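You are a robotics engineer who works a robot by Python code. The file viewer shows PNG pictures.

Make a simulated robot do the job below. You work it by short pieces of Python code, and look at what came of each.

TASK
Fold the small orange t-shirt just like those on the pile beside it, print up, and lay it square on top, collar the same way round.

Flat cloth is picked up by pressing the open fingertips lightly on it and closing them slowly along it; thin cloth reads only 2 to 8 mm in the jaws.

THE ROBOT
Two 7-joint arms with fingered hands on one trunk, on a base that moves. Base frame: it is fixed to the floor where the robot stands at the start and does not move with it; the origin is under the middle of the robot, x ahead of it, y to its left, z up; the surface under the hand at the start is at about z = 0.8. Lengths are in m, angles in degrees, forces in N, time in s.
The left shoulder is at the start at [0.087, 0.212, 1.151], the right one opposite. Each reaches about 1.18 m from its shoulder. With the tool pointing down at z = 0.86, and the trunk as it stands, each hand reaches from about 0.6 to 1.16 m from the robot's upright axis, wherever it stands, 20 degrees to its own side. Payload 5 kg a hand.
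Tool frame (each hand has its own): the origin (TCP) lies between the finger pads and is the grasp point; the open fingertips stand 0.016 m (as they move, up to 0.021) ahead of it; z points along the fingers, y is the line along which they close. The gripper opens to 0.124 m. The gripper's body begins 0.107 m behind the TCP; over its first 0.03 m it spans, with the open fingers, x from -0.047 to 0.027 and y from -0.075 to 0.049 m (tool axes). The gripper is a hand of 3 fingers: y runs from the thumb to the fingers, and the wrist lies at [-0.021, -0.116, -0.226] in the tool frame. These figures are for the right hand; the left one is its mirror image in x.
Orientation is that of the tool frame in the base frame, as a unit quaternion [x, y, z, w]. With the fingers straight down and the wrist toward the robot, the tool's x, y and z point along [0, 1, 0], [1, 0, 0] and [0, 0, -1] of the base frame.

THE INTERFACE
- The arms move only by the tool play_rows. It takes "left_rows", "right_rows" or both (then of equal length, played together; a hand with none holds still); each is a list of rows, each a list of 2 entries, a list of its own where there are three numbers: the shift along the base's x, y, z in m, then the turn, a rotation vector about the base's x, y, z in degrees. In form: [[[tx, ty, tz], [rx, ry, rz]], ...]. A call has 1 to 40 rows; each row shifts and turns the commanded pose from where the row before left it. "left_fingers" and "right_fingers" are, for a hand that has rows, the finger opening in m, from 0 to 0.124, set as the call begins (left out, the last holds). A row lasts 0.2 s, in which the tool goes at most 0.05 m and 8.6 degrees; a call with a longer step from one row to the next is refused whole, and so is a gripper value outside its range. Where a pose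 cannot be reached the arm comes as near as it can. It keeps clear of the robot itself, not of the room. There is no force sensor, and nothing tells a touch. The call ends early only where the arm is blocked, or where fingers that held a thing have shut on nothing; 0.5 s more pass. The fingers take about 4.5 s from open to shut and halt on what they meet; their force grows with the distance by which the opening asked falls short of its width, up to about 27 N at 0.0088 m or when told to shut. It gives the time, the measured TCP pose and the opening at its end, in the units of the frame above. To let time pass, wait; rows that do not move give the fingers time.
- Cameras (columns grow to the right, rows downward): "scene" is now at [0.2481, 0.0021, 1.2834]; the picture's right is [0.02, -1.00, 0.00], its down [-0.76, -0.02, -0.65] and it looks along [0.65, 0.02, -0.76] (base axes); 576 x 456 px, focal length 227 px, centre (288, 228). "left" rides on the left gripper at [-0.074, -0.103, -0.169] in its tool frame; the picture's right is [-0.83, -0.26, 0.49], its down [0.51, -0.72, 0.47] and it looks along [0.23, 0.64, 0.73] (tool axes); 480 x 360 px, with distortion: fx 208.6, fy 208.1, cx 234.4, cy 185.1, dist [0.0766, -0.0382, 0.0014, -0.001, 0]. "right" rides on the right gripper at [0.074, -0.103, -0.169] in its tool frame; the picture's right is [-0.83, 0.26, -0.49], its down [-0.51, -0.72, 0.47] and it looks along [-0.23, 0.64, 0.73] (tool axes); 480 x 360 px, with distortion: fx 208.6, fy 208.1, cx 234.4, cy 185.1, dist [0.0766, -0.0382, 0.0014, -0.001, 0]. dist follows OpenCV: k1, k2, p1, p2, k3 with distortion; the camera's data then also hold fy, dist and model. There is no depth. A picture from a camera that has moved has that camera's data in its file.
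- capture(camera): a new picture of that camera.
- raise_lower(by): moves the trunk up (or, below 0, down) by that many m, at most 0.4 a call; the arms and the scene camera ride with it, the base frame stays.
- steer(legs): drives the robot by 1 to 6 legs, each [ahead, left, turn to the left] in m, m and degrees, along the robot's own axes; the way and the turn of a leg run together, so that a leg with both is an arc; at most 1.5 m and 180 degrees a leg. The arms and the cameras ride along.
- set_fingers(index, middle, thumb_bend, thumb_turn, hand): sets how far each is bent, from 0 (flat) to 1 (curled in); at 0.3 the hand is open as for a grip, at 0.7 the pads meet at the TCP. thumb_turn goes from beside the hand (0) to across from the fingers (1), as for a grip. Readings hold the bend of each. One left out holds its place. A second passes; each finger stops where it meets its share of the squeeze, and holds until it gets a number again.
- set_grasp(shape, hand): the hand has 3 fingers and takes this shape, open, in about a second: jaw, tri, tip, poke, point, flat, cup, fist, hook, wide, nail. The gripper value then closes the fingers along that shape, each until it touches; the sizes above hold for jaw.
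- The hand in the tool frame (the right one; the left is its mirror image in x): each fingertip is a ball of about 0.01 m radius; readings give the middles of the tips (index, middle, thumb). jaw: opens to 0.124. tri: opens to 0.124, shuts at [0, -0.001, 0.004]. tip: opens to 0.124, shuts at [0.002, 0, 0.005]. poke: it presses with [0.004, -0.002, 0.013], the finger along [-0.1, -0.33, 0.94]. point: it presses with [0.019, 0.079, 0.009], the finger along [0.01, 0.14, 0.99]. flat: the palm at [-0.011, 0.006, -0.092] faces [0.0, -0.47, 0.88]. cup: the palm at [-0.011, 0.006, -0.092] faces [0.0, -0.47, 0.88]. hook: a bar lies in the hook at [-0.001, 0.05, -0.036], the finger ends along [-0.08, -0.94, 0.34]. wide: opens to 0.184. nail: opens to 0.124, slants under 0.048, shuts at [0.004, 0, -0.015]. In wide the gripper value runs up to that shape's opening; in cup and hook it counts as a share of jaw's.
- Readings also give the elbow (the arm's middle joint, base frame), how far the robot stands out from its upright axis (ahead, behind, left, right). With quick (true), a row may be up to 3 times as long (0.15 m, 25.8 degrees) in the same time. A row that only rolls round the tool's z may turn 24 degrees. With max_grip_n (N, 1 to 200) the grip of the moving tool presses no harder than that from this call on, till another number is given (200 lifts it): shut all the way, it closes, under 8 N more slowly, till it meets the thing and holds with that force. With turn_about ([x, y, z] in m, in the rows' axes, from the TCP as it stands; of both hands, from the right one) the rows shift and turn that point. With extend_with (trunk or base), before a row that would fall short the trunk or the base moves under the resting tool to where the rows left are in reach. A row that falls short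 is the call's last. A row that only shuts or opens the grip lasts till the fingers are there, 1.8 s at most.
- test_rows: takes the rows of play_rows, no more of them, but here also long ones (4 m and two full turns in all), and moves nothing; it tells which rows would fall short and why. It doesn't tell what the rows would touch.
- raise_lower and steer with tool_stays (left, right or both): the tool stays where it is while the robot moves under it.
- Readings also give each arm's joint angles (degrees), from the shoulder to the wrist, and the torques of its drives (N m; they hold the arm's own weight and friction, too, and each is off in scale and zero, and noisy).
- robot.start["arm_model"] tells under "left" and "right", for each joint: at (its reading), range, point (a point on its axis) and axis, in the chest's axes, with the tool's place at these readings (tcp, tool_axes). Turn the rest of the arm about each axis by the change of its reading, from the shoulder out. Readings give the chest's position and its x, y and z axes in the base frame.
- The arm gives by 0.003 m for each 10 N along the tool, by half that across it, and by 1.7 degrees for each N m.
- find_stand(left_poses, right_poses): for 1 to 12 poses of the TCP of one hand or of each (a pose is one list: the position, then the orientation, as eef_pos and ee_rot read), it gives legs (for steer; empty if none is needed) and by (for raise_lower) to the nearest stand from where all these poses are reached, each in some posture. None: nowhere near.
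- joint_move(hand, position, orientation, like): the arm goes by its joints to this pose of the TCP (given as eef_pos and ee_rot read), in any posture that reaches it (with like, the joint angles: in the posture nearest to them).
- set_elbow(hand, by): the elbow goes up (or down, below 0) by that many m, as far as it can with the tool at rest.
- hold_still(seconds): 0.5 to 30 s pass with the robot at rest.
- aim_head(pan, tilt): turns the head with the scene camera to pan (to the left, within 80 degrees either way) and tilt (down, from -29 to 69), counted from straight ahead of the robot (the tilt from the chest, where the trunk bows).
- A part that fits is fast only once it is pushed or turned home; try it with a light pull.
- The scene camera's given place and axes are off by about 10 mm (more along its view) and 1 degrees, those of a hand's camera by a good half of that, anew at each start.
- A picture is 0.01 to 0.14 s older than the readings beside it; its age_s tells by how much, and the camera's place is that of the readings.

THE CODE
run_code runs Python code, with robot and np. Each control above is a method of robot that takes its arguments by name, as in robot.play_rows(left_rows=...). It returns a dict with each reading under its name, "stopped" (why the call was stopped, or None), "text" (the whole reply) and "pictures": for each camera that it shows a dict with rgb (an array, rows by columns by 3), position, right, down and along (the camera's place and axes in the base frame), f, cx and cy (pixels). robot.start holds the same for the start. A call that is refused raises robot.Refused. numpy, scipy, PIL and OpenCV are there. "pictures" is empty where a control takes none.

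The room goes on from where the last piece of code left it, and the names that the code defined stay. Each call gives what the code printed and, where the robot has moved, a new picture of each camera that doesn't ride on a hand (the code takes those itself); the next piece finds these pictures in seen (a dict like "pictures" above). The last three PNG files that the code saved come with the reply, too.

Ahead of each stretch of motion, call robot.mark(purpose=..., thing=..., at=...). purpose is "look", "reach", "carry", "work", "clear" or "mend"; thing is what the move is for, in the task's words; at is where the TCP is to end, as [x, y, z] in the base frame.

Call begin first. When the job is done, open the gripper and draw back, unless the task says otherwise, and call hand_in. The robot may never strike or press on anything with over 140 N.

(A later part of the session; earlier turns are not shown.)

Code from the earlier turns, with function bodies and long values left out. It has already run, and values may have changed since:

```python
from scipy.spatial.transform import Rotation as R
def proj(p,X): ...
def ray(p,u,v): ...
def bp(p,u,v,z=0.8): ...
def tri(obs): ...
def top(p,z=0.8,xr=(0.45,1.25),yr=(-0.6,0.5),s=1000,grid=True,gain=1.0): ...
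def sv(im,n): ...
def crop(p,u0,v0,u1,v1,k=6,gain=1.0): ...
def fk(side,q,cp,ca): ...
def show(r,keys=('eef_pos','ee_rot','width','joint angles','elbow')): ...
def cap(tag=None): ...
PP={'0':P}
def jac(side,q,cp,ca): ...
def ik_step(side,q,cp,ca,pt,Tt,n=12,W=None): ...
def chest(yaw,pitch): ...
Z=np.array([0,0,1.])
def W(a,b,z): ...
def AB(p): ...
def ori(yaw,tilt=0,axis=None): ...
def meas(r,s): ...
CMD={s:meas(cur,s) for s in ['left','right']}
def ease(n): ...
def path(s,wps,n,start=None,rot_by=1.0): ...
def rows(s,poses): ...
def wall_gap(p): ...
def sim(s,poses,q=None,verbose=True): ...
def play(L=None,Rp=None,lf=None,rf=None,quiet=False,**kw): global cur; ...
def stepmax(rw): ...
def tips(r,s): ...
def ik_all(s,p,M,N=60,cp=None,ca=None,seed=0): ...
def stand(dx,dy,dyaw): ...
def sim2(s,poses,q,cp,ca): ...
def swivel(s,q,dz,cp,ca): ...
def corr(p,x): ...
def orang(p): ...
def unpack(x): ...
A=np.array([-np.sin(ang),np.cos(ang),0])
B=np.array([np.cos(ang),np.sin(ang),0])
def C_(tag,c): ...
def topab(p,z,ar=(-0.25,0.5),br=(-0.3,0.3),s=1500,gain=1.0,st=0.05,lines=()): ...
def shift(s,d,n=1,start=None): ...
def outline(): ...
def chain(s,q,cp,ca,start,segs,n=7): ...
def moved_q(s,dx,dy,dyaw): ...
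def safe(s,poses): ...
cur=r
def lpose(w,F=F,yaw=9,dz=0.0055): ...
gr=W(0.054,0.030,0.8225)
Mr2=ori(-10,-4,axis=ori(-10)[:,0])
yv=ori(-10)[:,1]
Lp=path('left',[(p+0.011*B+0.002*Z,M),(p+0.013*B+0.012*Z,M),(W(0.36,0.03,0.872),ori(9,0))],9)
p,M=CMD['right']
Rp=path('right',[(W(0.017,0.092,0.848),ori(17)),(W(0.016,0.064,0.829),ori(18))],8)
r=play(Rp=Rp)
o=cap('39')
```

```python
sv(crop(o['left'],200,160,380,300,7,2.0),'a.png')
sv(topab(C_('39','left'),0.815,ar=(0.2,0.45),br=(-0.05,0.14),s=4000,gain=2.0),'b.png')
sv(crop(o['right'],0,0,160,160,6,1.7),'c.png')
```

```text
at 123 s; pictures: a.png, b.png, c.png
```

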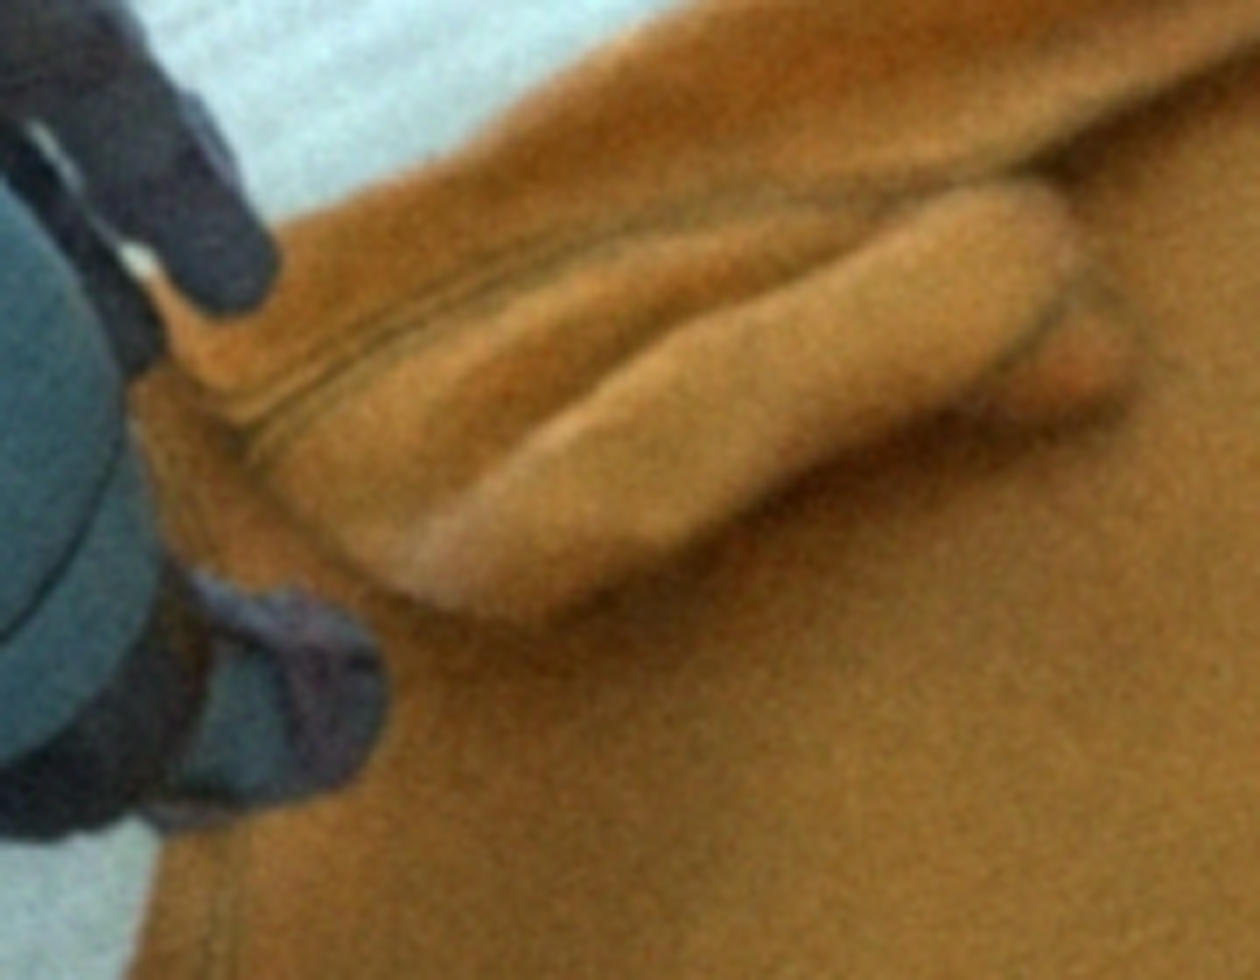

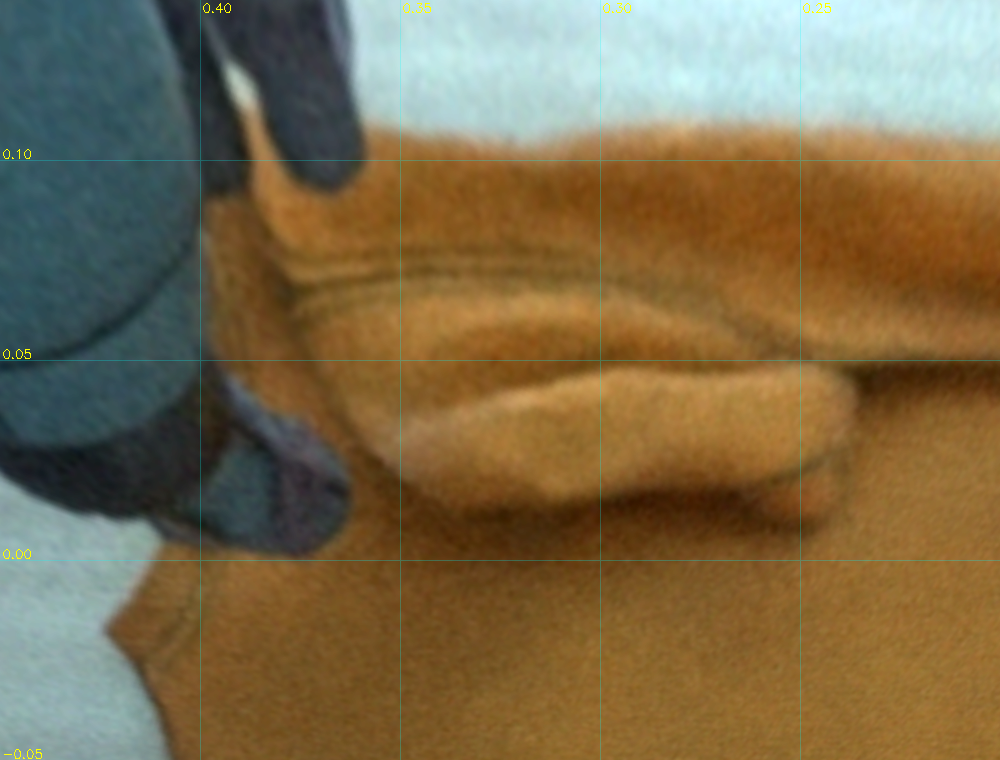

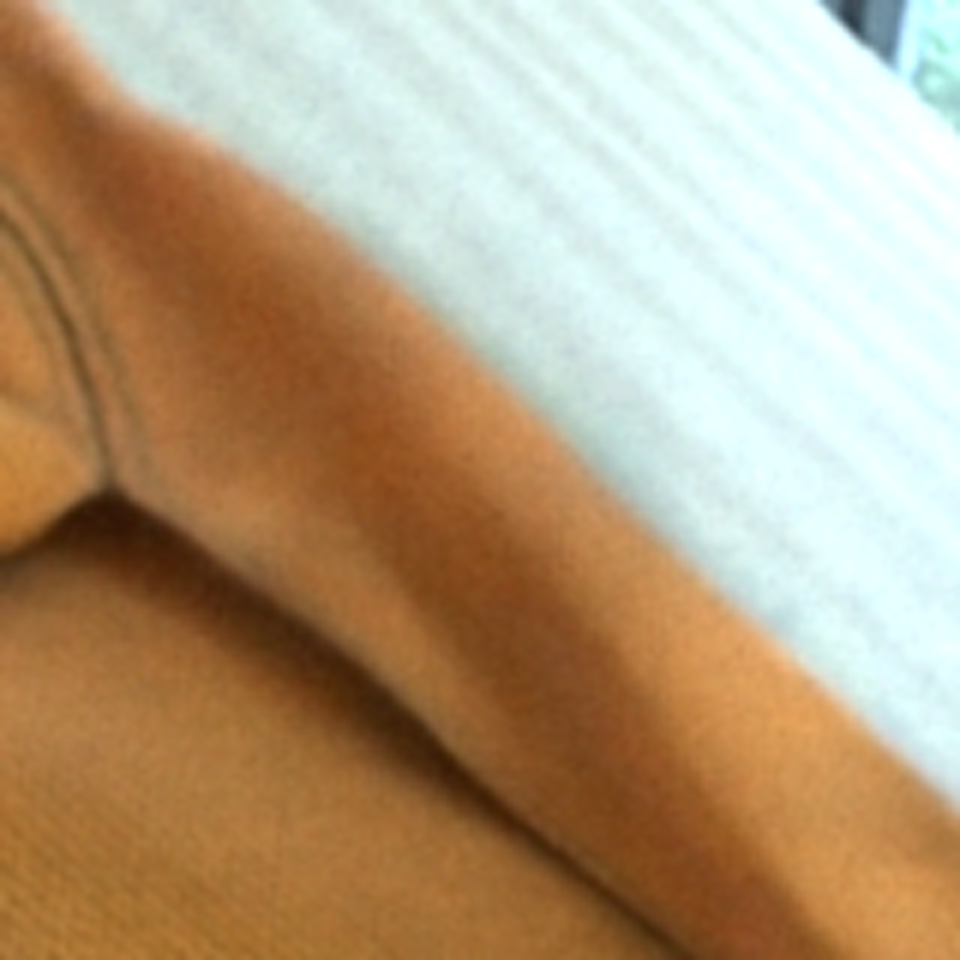

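```python
gl=W(0.313,0.023,0.8255); Ml=ori(6,-6)
Lp=path('left',[(W(0.318,0.023,0.855),Ml),(gl,Ml)],8)
Rp=path('right',[(W(0.021,0.062,0.829),ori(14))],8)
safe('left',Lp)
robot.mark(purpose='mend',thing='rolled-under far sleeve',at=[float(x) for x in gl])
r=play(L=Lp,Rp=Rp,lf=0.035,quiet=True)
r=play(L=[CMD['left']]*7,lf=0.0)
o=cap('40'); sv(crop(o['left'],160,100,480,360,4,1.8),'a.png')
Lp=path('left',[(W(0.316,0.024,0.855),ori(6,8)),(W(0.320,0.018,0.862),ori(6,30))],10)
safe('left',Lp)
r=play(L=Lp)
o=cap('41'); sv(crop(o['left'],160,100,480,360,4,1.8),'b.png')
sv(crop(o['scene'],215,160,305,235,12,1.3),'c.png')
```

```text
left [ 46.  14. -10.  85.  20. -67.  -2.] wall 0.177 tab 0.171 err 0.000 lim 37(j2) step [0.014 2.035]
t 128.8 stopped None
left pos [0.7932 0.1457 0.8251] ab [0.3123 0.0227 0.8251] err mm [-0.3 -0.7 -0.4] deg [ 0.  -0.  -0.1] w 0.0 elbow [0.231, 0.0833, 0.9209]
   tips [[-0.0076, 0.0054, 0.0064], [0.0164, 0.0, 0.0042], [0.0021, -0.0129, 0.004]] tq [34.47, 5.34, 3.63, 16.11, 0.67, 1.23, -0.21]
right pos [ 0.8636 -0.1399  0.8285] ab [0.0209 0.0628 0.8285] err mm [ 0.8  0.  -0.5] deg [ 0.3 -0.1 -0. ] w 0.0 elbow [0.5269, -0.568, 1.025]
   tips [[0.0103, 0.0039, 0.0047], [-0.0159, 0.0047, 0.0049], [-0.0013, -0.0113, 0.0049]] tq [37.87, 2.13, 11.69, 12.39, -0.83, 0.95, 0.12]
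left [ 68.  11. -17.  58.  21. -97.  -3.] wall 0.207 tab 0.168 err 0.000 lim 18(j6) step [0.01  5.328]
t 131.7 stopped None
left pos [0.7868 0.1526 0.8613] ab [0.3199 0.017  0.8613] err mm [-1.  -0.2 -0.7] deg [-0.   0.1 -0.1] w 0.0 elbow [0.366, 0.104, 1.0408]
   tips [[-0.0076, 0.0054, 0.0064], [0.0157, 0.001, 0.004], [0.0008, -0.0127, 0.0053]] tq [46.37, 2.75, 5.79, 14.66, 0.82, 0.3, -0.24]
right pos [ 0.8631 -0.1397  0.8282] ab [0.0212 0.0624 0.8282] err mm [ 0.3  0.2 -0.8] deg [ 0.3 -0.1 -0. ] w 0.0 elbow [0.5271, -0.5671, 1.0242]
   tips [[0.0103, 0.0039, 0.0047], [-0.0159, 0.0047, 0.0049], [-0.0013, -0.0113, 0.0049]] tq [37.91, 2.79, 12.25, 13.01, -0.95, 0.79, 0.2]
at 132 s; pictures: scene, a.png, b.png, c.png
```

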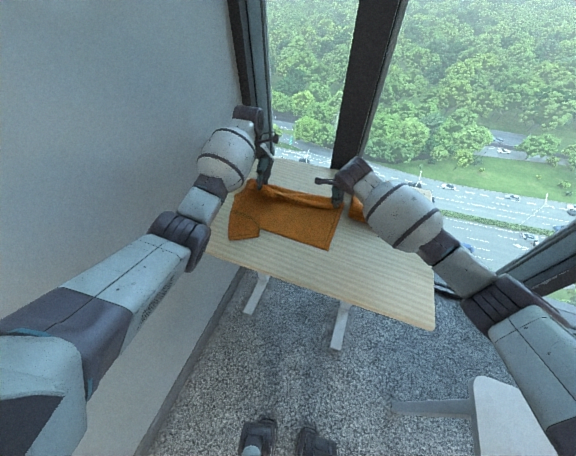

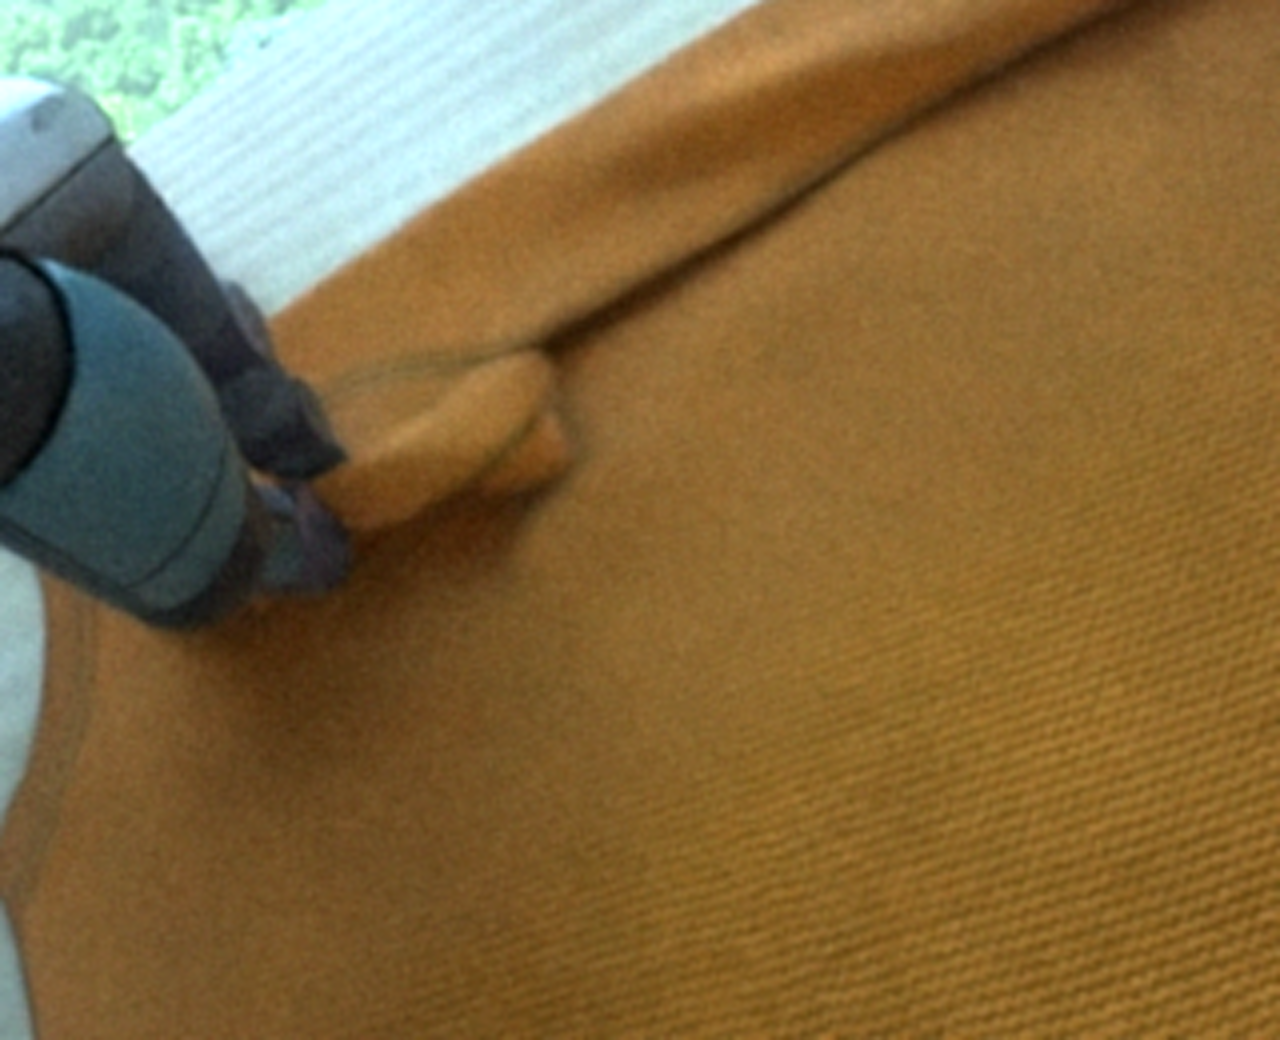

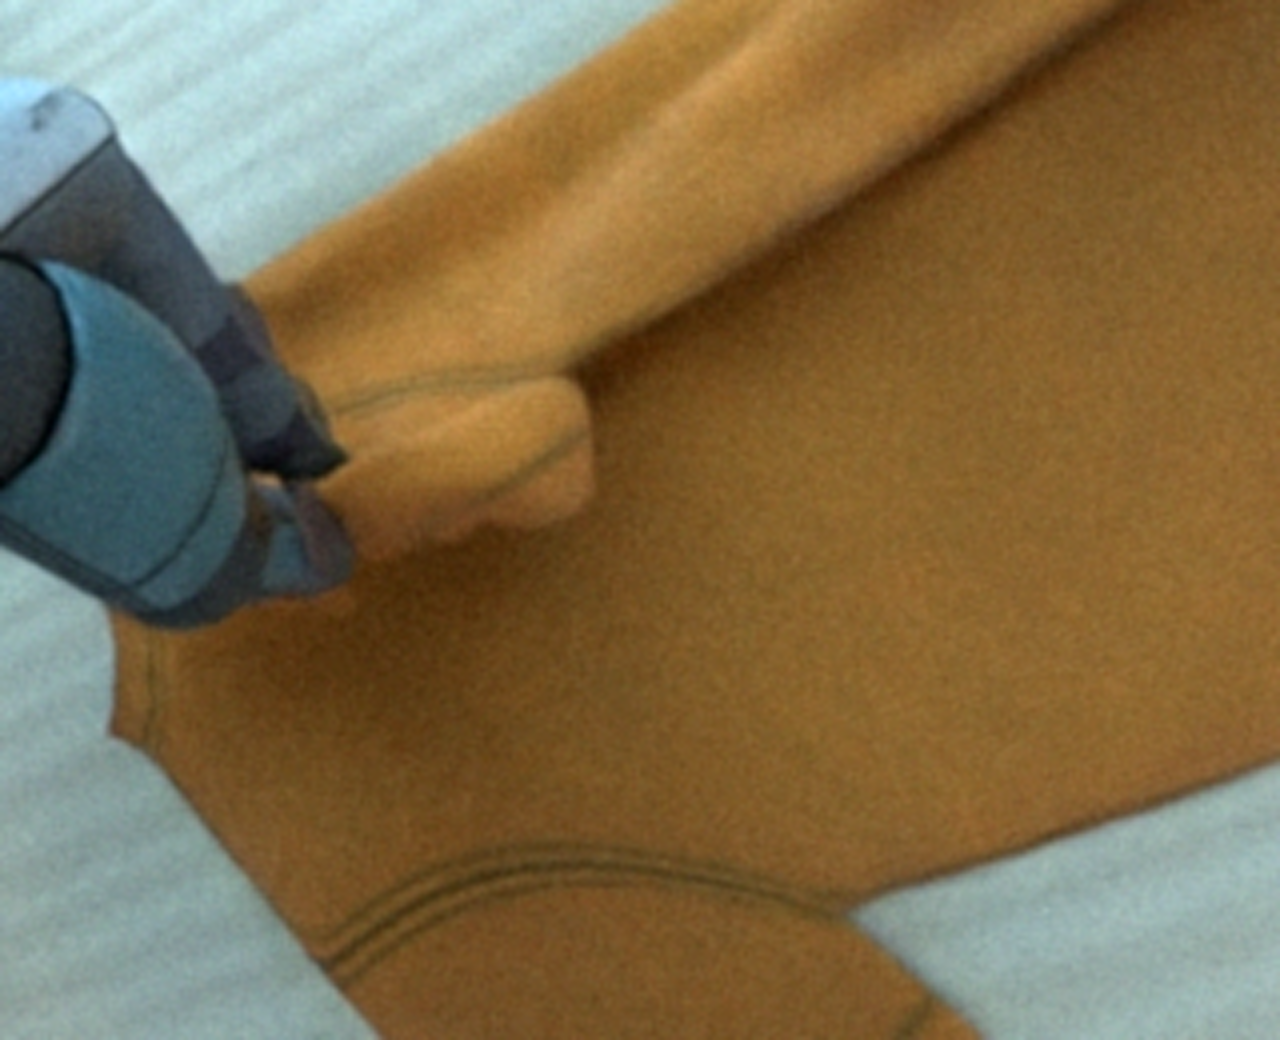

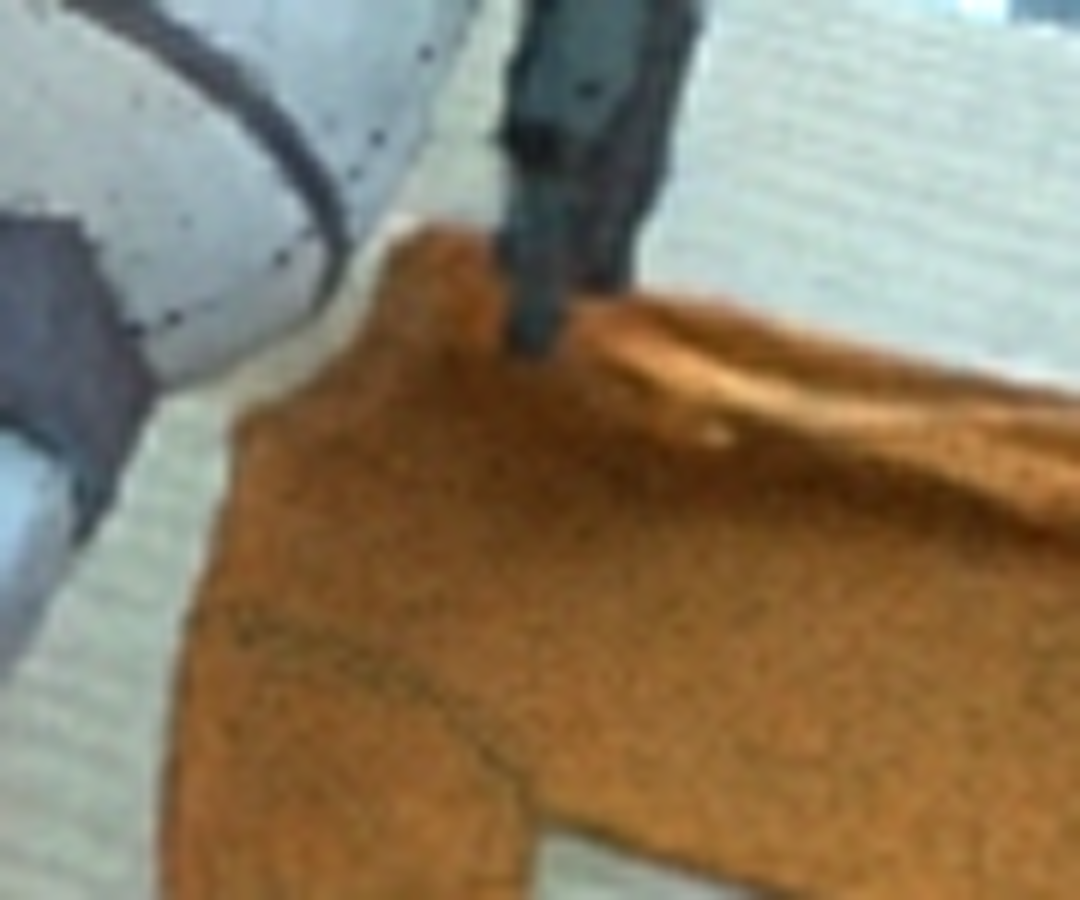

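```python
sv(topab(C_('41','left'),0.81,ar=(0.1,0.45),br=(-0.05,0.14),s=3000,gain=2.0),'a.png')
Lp=path('left',[(W(0.323,0.010,0.848),ori(6,40)),(W(0.324,0.020,0.829),ori(6,40))],8)
safe('left',Lp)
r=play(L=Lp,quiet=True)
robot.mark(purpose='clear',thing='far flap of the small orange t-shirt',at=[float(x) for x in W(0.325,0.0,0.875)])
Lp=shift('left',0.007*Z-0.004*B,5); Rp=shift('right',0.002*Z,5)
r=play(L=Lp,Rp=Rp,lf=0.026,rf=0.026,quiet=True)
Lp=path('left',[(W(0.325,0.008,0.872),ori(6,30)),(W(0.33,-0.09,0.885),ori(2,12)),(W(0.332,-0.205,0.862),ori(-7))],18)
Rp=path('right',[(W(0.021,0.055,0.872),ori(18)),(W(0.018,-0.05,0.882),ori(35)),(W(0.012,-0.135,0.862),ori(50))],18)
safe('left',Lp); safe('right',Rp)
robot.mark(purpose='reach',thing='near sleeve and near hem corner of the small orange t-shirt',at=[float(x) for x in Lp[-1][0]])
r=play(L=Lp,Rp=Rp)
o=cap('42'); 
sv(crop(o['right'],0,0,330,270,4,1.6),'b.png')
sv(np.hstack([topab(C_('42',c),0.804,ar=(-0.03,0.47),br=(-0.28,0.17),s=1300,gain=g) for c,g in [('left',1.8),('right',1.6),('scene',1.3)]]),'c.png')
```

```text
left [ 76.   9. -22.  38.  23. -95.  -5.] wall 0.203 tab 0.243 err 0.000 lim 15(j6) step [0.008 2.966]
left [ 26.  27.  -1. 115.  37. -83.  -9.] wall 0.166 tab 0.214 err 0.000 lim 16(j6) step [0.025 3.913]
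right [ 59.  40. -59. 114.  37. -67.  30.] wall 0.565 tab 0.226 err 0.000 lim 30(j4) step [0.024 3.148]
t 139.7 stopped None
left pos [0.5646 0.1404 0.8614] ab [ 0.331  -0.2052  0.8614] err mm [-0.1 -1.1 -0.6] deg [ 0.1  0.2 -0.2] w 0.0251 elbow [0.053, 0.14, 0.9011]
   tips [[-0.0082, 0.0229, 0.0045], [0.0164, 0.0224, 0.0046], [0.0005, -0.0239, 0.0041]] tq [22.73, 13.92, 7.82, 14.68, 0.9, 1.16, -0.03]
right pos [ 0.6678 -0.1696  0.8613] ab [ 0.0119 -0.135   0.8613] err mm [ 0.  -0.1 -0.7] deg [ 0.1 -0.1 -0.2] w 0.0281 elbow [0.487, -0.6951, 1.033]
   tips [[0.0087, 0.0217, 0.0042], [-0.0165, 0.023, 0.005], [0.0003, -0.024, 0.0033]] tq [29.33, 5.74, 12.9, 11.42, -0.35, 1.11, 0.15]
at 140 s; pictures: scene, a.png, b.png, c.png
```

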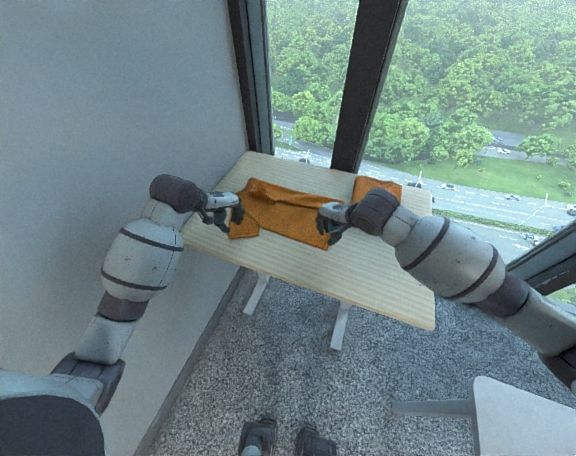

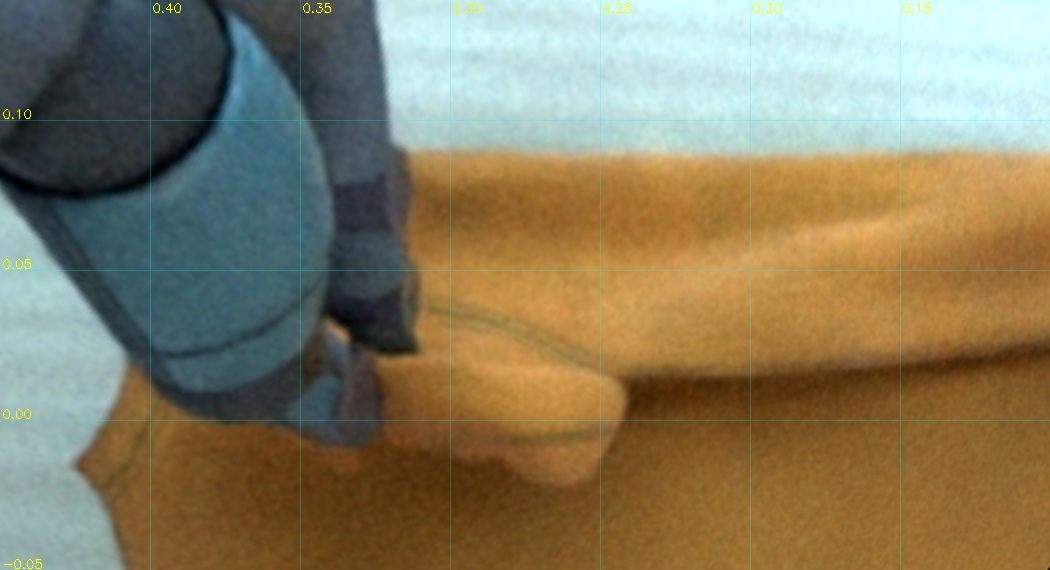

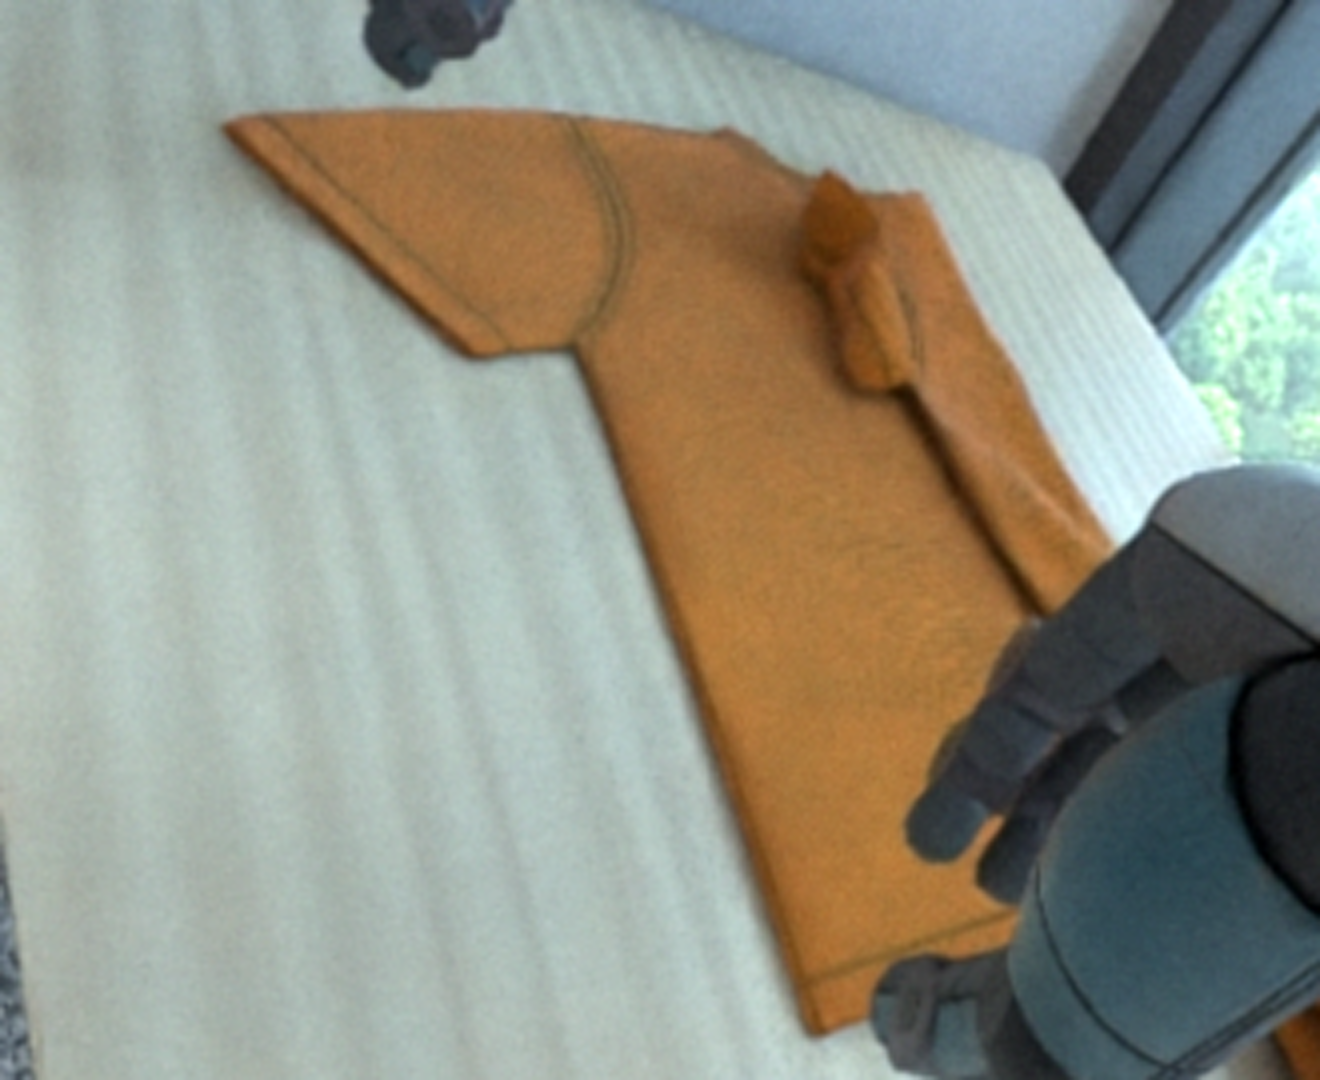

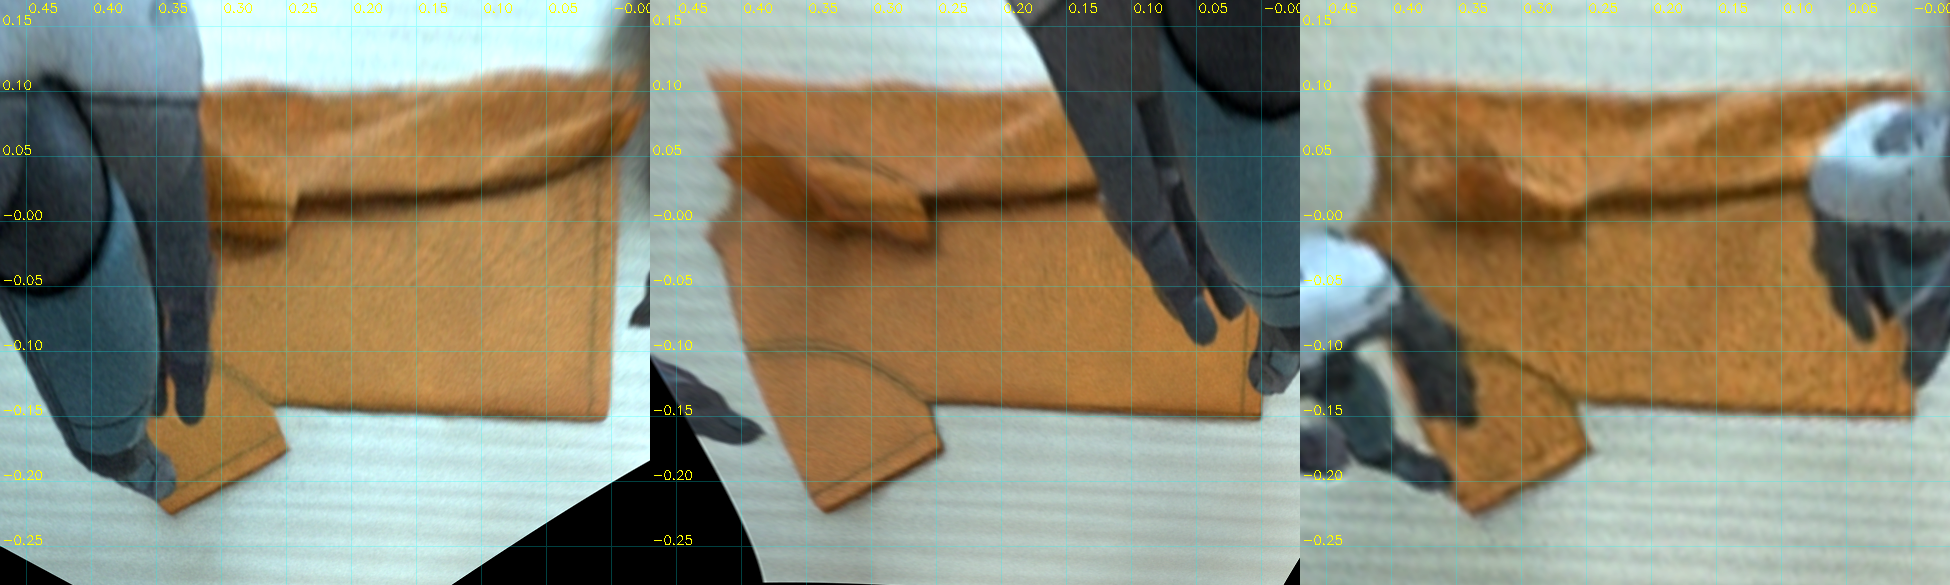

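```python
gl=W(0.327,-0.197,0.8155); Ml=ori(-11)
Lp=path('left',[(W(0.328,-0.198,0.835),Ml),(gl,Ml)],16)
Mr=ori(96)
Rp=path('right',[(W(0.15,-0.075,0.885),ori(78)),(W(0.275,-0.045,0.868),Mr),(W(0.285,-0.035,0.84),Mr)],16)
safe('left',Lp); safe('right',Rp)
robot.mark(purpose='mend',thing='far fold of the small orange t-shirt',at=[float(x) for x in W(0.285,0.106,0.8185)])
r=play(L=Lp,Rp=Rp,rf=0.10)
o=cap('43'); sv(crop(o['left'],160,100,480,360,4,1.8),'a.png')
sv(crop(o['right'],60,60,380,340,4,1.6),'b.png')
```

```text
left [ 25.  27.  -3. 111.  39. -77. -14.] wall 0.165 tab 0.220 err 0.000 lim 29(j4) step [0.004 0.632]
right [ 78.   5. -66.  60.  74. -60. -37.] wall 0.379 tab 0.234 err 0.000 lim 28(j2) step [0.033 5.205]
t 143.4 stopped None
left pos [0.5729 0.1364 0.8176] ab [ 0.3261 -0.1974  0.8176] err mm [-0.3 -0.9  2.1] deg [0.  0.  0.1] w 0.0254 elbow [0.0481, 0.1351, 0.8969]
   tips [[-0.0082, 0.0229, 0.0045], [0.0153, 0.0235, 0.0051], [0.0005, -0.0239, 0.0041]] tq [18.25, 15.61, 5.29, 13.45, 0.98, 0.7, -0.28]
right pos [0.7383 0.1114 0.8393] ab [ 0.284  -0.0355  0.8393] err mm [-0.4 -1.1 -0.7] deg [ 0.  -0.1 -0. ] w 0.0991 elbow [0.5551, -0.3881, 1.0811]
   tips [[0.0084, 0.0591, 0.0054], [-0.0159, 0.0588, 0.0059], [0.0002, -0.0605, 0.0036]] tq [43.13, -6.33, 10.7, 11.52, 0.77, 1.06, 0.08]
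at 143 s; pictures: scene, a.png, b.png
```

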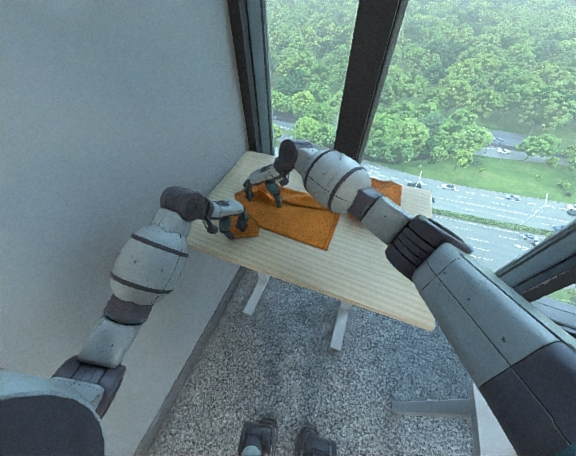

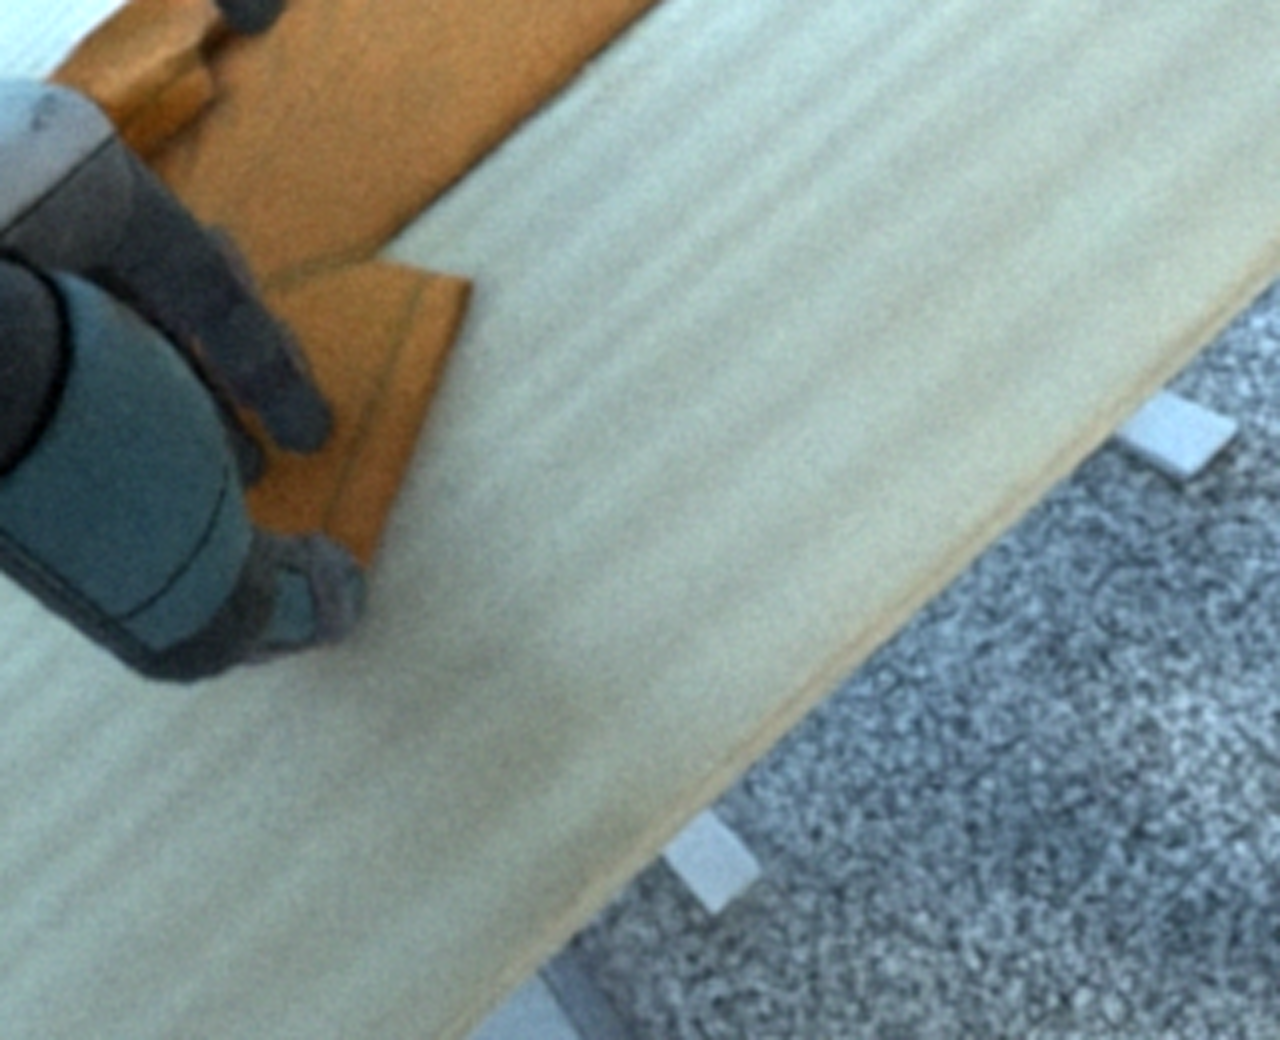

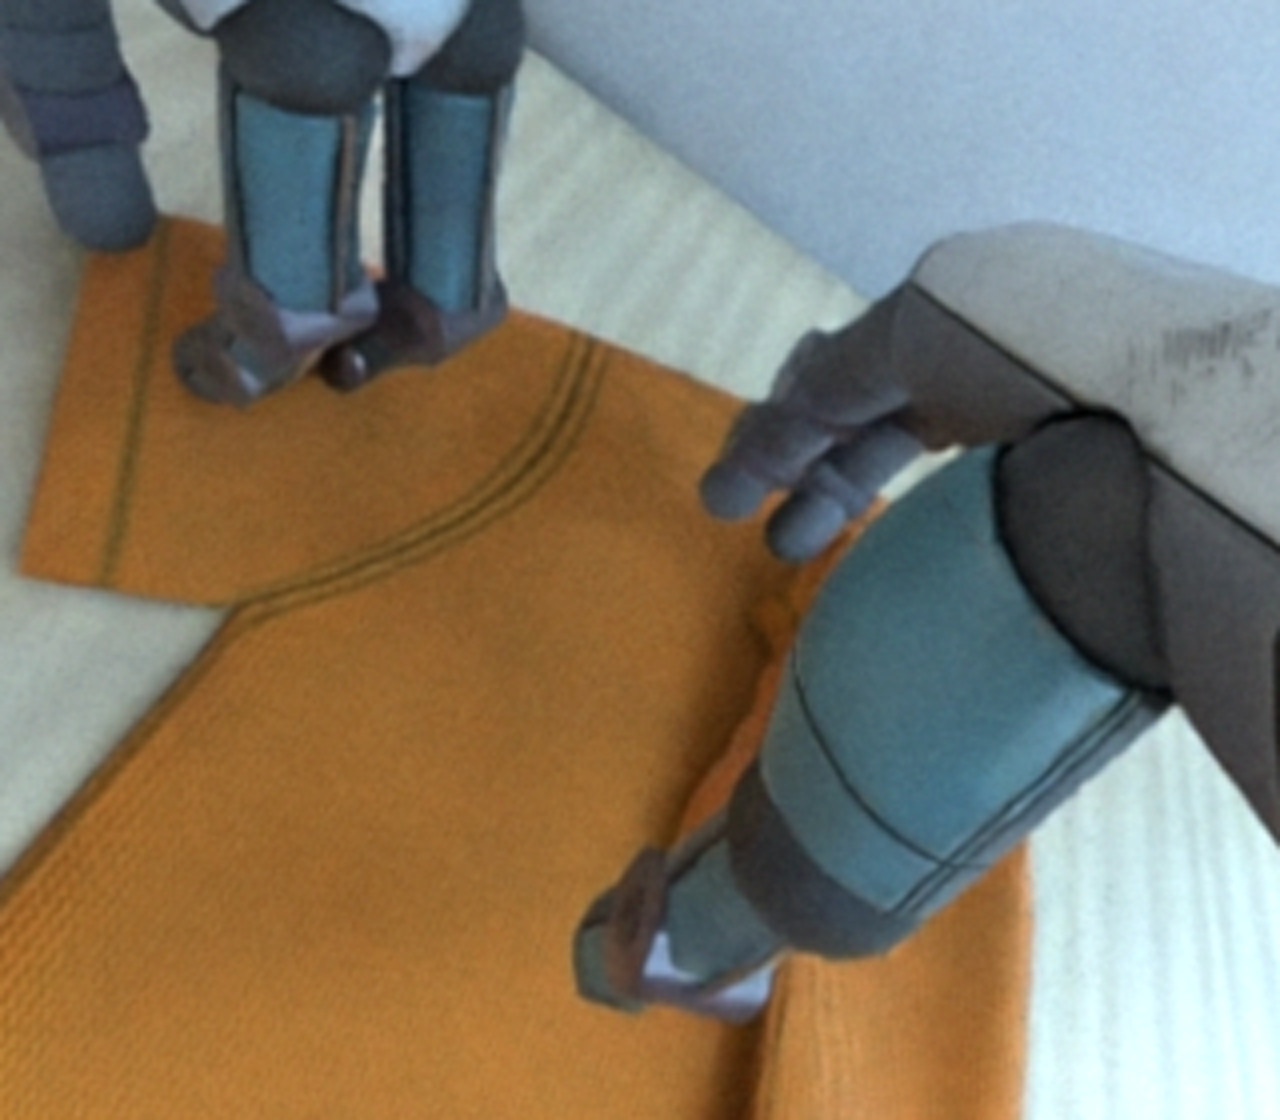

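```python
Mr=ori(96,-8)
Rp=path('right',[(W(0.285,0.0,0.835),Mr),(W(0.285,0.045,0.835),Mr),(W(0.285,0.064,0.833),Mr)],10)
R2=path('right',[(W(0.285,0.064,0.8195),Mr)],3,start=Rp[-1])
R3=path('right',[(W(0.285,0.110,0.8195),Mr)],8,start=R2[-1])
safe('right',Rp+R2+R3)
print(robot.test_rows(right_rows=rows('right',Rp+R2+R3))['text'])
r=play(Rp=Rp+R2)
print([AB(t) for t in tips(r,'right')])
o=cap('44'); sv(crop(o['right'],60,60,380,340,4,1.6),'b.png')
sv(topab(C_('44','scene'),0.806,ar=(-0.03,0.47),br=(-0.25,0.17),s=2000,gain=1.3),'c.png')
```

```text
right [ 88. -13. -54.  12.  80. -54. -73.] wall 0.379 tab 0.243 err 0.014 lim 5(j4) step [0.015 3.061]
Traceback (most recent call last):
  File "code59", line 6, in <module>
    safe('right',Rp+R2+R3)
    ~~~~^^^^^^^^^^^^^^^^^^
  File "code50", line 6, in safe
    assert float(v[1])>0.115 and float(v[3])>0.105 and float(v[5])<0.003,'unsafe'
           ^^^^^^^^^^^^^^^^^^^^^^^^^^^^^^^^^^^^^^^^^^^^^^^^^^^^^^^^^^^^^
AssertionError: unsafe
at 143 s; pictures: none, as the robot has not moved
```

```python
M0=ori(96,-22); Mr=R.from_rotvec(np.radians(2.2)*B).as_matrix()@M0
tp=np.array(cur['right_fingertips'])@Mr.T; print(np.round([[t@A,t@B,t[2]] for t in tp],4))
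zt=0.8142-tp[0][2]; print(zt)
Rp=path('right',[(W(0.285,0.0,0.837),ori(96,-12)),(W(0.285,0.045,0.837),Mr),(W(0.285,0.066,0.835),Mr)],10)
R2=path('right',[(W(0.285,0.066,zt),Mr)],3,start=Rp[-1])
R3=path('right',[(W(0.285,0.112,zt),Mr)],8,start=R2[-1])
safe('right',Rp+R2+R3)
print(robot.test_rows(right_rows=rows('right',Rp+R2+R3))['text'])
r=play(Rp=Rp+R2)
print([AB(t) for t in tips(r,'right')])
o=cap('44'); sv(crop(o['right'],60,60,380,340,4,1.6),'b.png')
sv(topab(C_('44','scene'),0.806,ar=(-0.03,0.47),br=(-0.25,0.17),s=2000,gain=1.3),'c.png')
```

```text
[[ 0.0594 -0.0058 -0.0059]
 [ 0.0587  0.017   0.0027]
 [-0.0603  0.0012 -0.0057]]
0.820078758879934
right [ 81.  -1. -65.  40.  71. -42. -58.] wall 0.379 tab 0.233 err 0.000 lim 22(j2) step [0.016 4.207]
every row is in reach
right fingertips at the last pose, as now bent (base frame): [[0.873, 0.186, 0.814], [0.896, 0.188, 0.823], [0.893, 0.067, 0.813]]
t 146.5 stopped None
left pos [0.573  0.1364 0.8171] ab [ 0.3261 -0.1973  0.8171] err mm [-0.2 -0.9  1.6] deg [ 0.  0. -0.] w 0.0186 elbow [0.0469, 0.135, 0.897]
   tips [[-0.0075, 0.0175, 0.0035], [0.0152, 0.0189, 0.0042], [0.0003, -0.0162, 0.0029]] tq [19.7, 13.36, 6.76, 12.88, 1.0, 0.78, -0.16]
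right pos [0.839  0.1227 0.8207] ab [0.2847 0.0658 0.8207] err mm [-0.1 -0.3  0.6] deg [-0.  -0.1  0.3] w 0.0991 elbow [0.554, -0.3801, 1.083]
   tips [[0.0085, 0.0607, 0.0048], [-0.0159, 0.0588, 0.0059], [-0.0009, -0.0606, 0.0026]] tq [42.44, -5.9, 9.46, 10.86, 0.41, 1.09, 0.27]
[array([0.3456, 0.0595, 0.8154]), array([0.3435, 0.0825, 0.8234]), array([0.2242, 0.0679, 0.8163])]
at 147 s; pictures: scene, b.png, c.png
```

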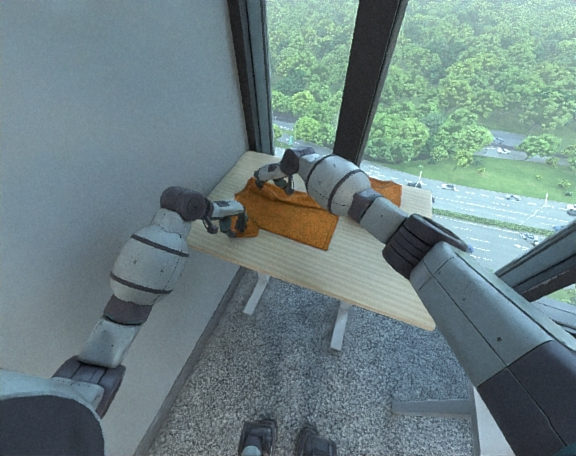

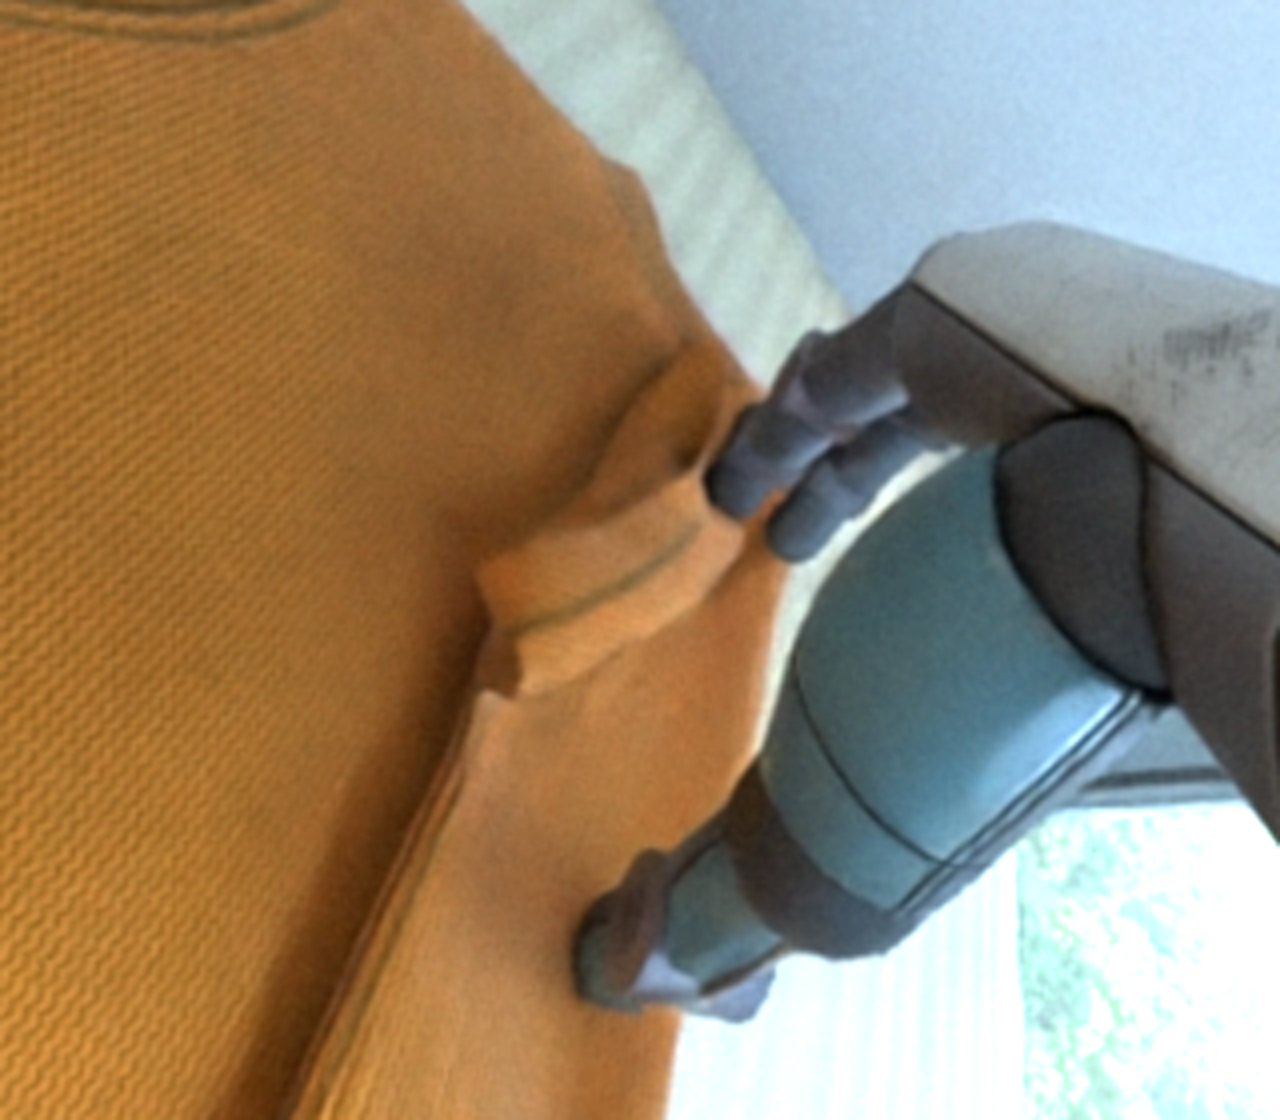

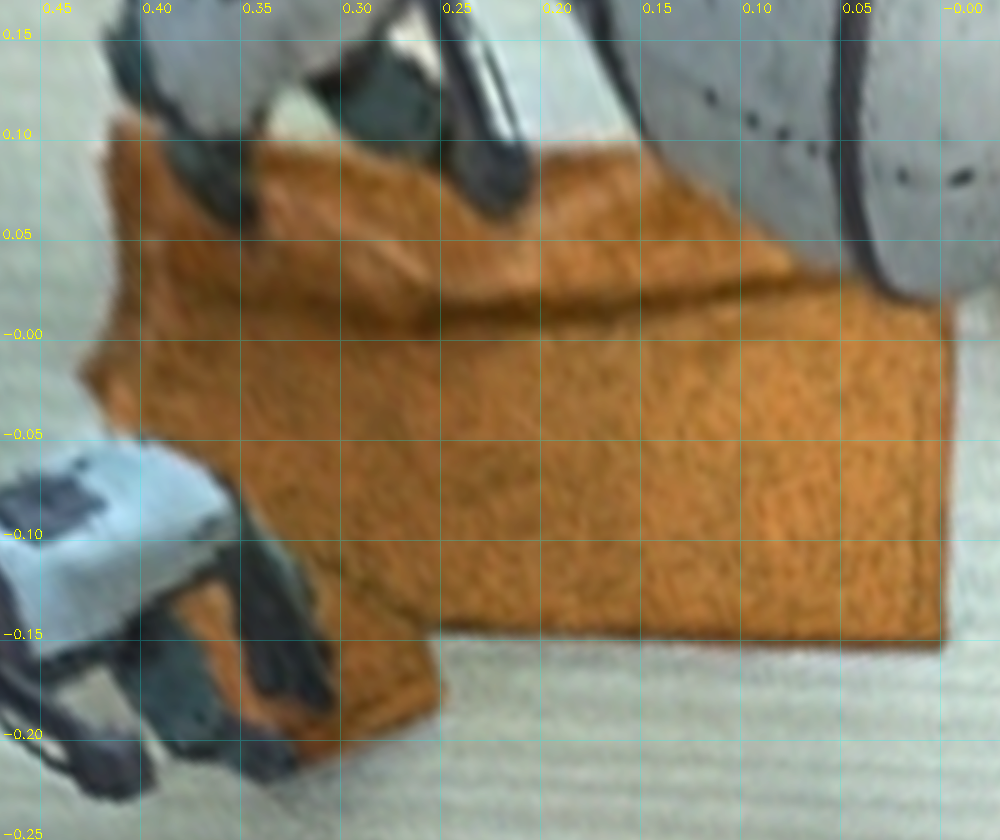

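```python
o=cap('45')
print(CMD['left'][0], AB(CMD['left'][0]), AB(CMD['right'][0]))
print(len(R3), R3[:3], zt)
sv(topab(C_('45','scene'),0.808),'a.png')
sv(PP['45']['right']['rgb'],'b.png') if isinstance(PP['45'],dict) else None
sv(PP['45']['left']['rgb'],'c.png')
```

```text
[0.57319838 0.13731655 0.8155    ] [ 0.327  -0.197   0.8155] [0.285  0.066  0.8201]
8 [(array([0.84111357, 0.12324423, 0.82007876]), array([[-0.9236078 , -0.10445142,  0.36883402],
       [-0.08261555,  0.99378885,  0.07455463],
       [-0.37433048,  0.03838781, -0.92650044]])), (array([0.84629596, 0.12378892, 0.82007876]), array([[-0.9236078 , -0.10445142,  0.36883402],
       [-0.08261555,  0.99378885,  0.07455463],
       [-0.37433048,  0.03838781, -0.92650044]])), (array([0.85362279, 0.124559  , 0.82007876]), array([[-0.9236078 , -0.10445142,  0.36883402],
       [-0.08261555,  0.99378885,  0.07455463],
       [-0.37433048,  0.03838781, -0.92650044]]))] 0.820078758879934
at 147 s; pictures: a.png, b.png, c.png
```

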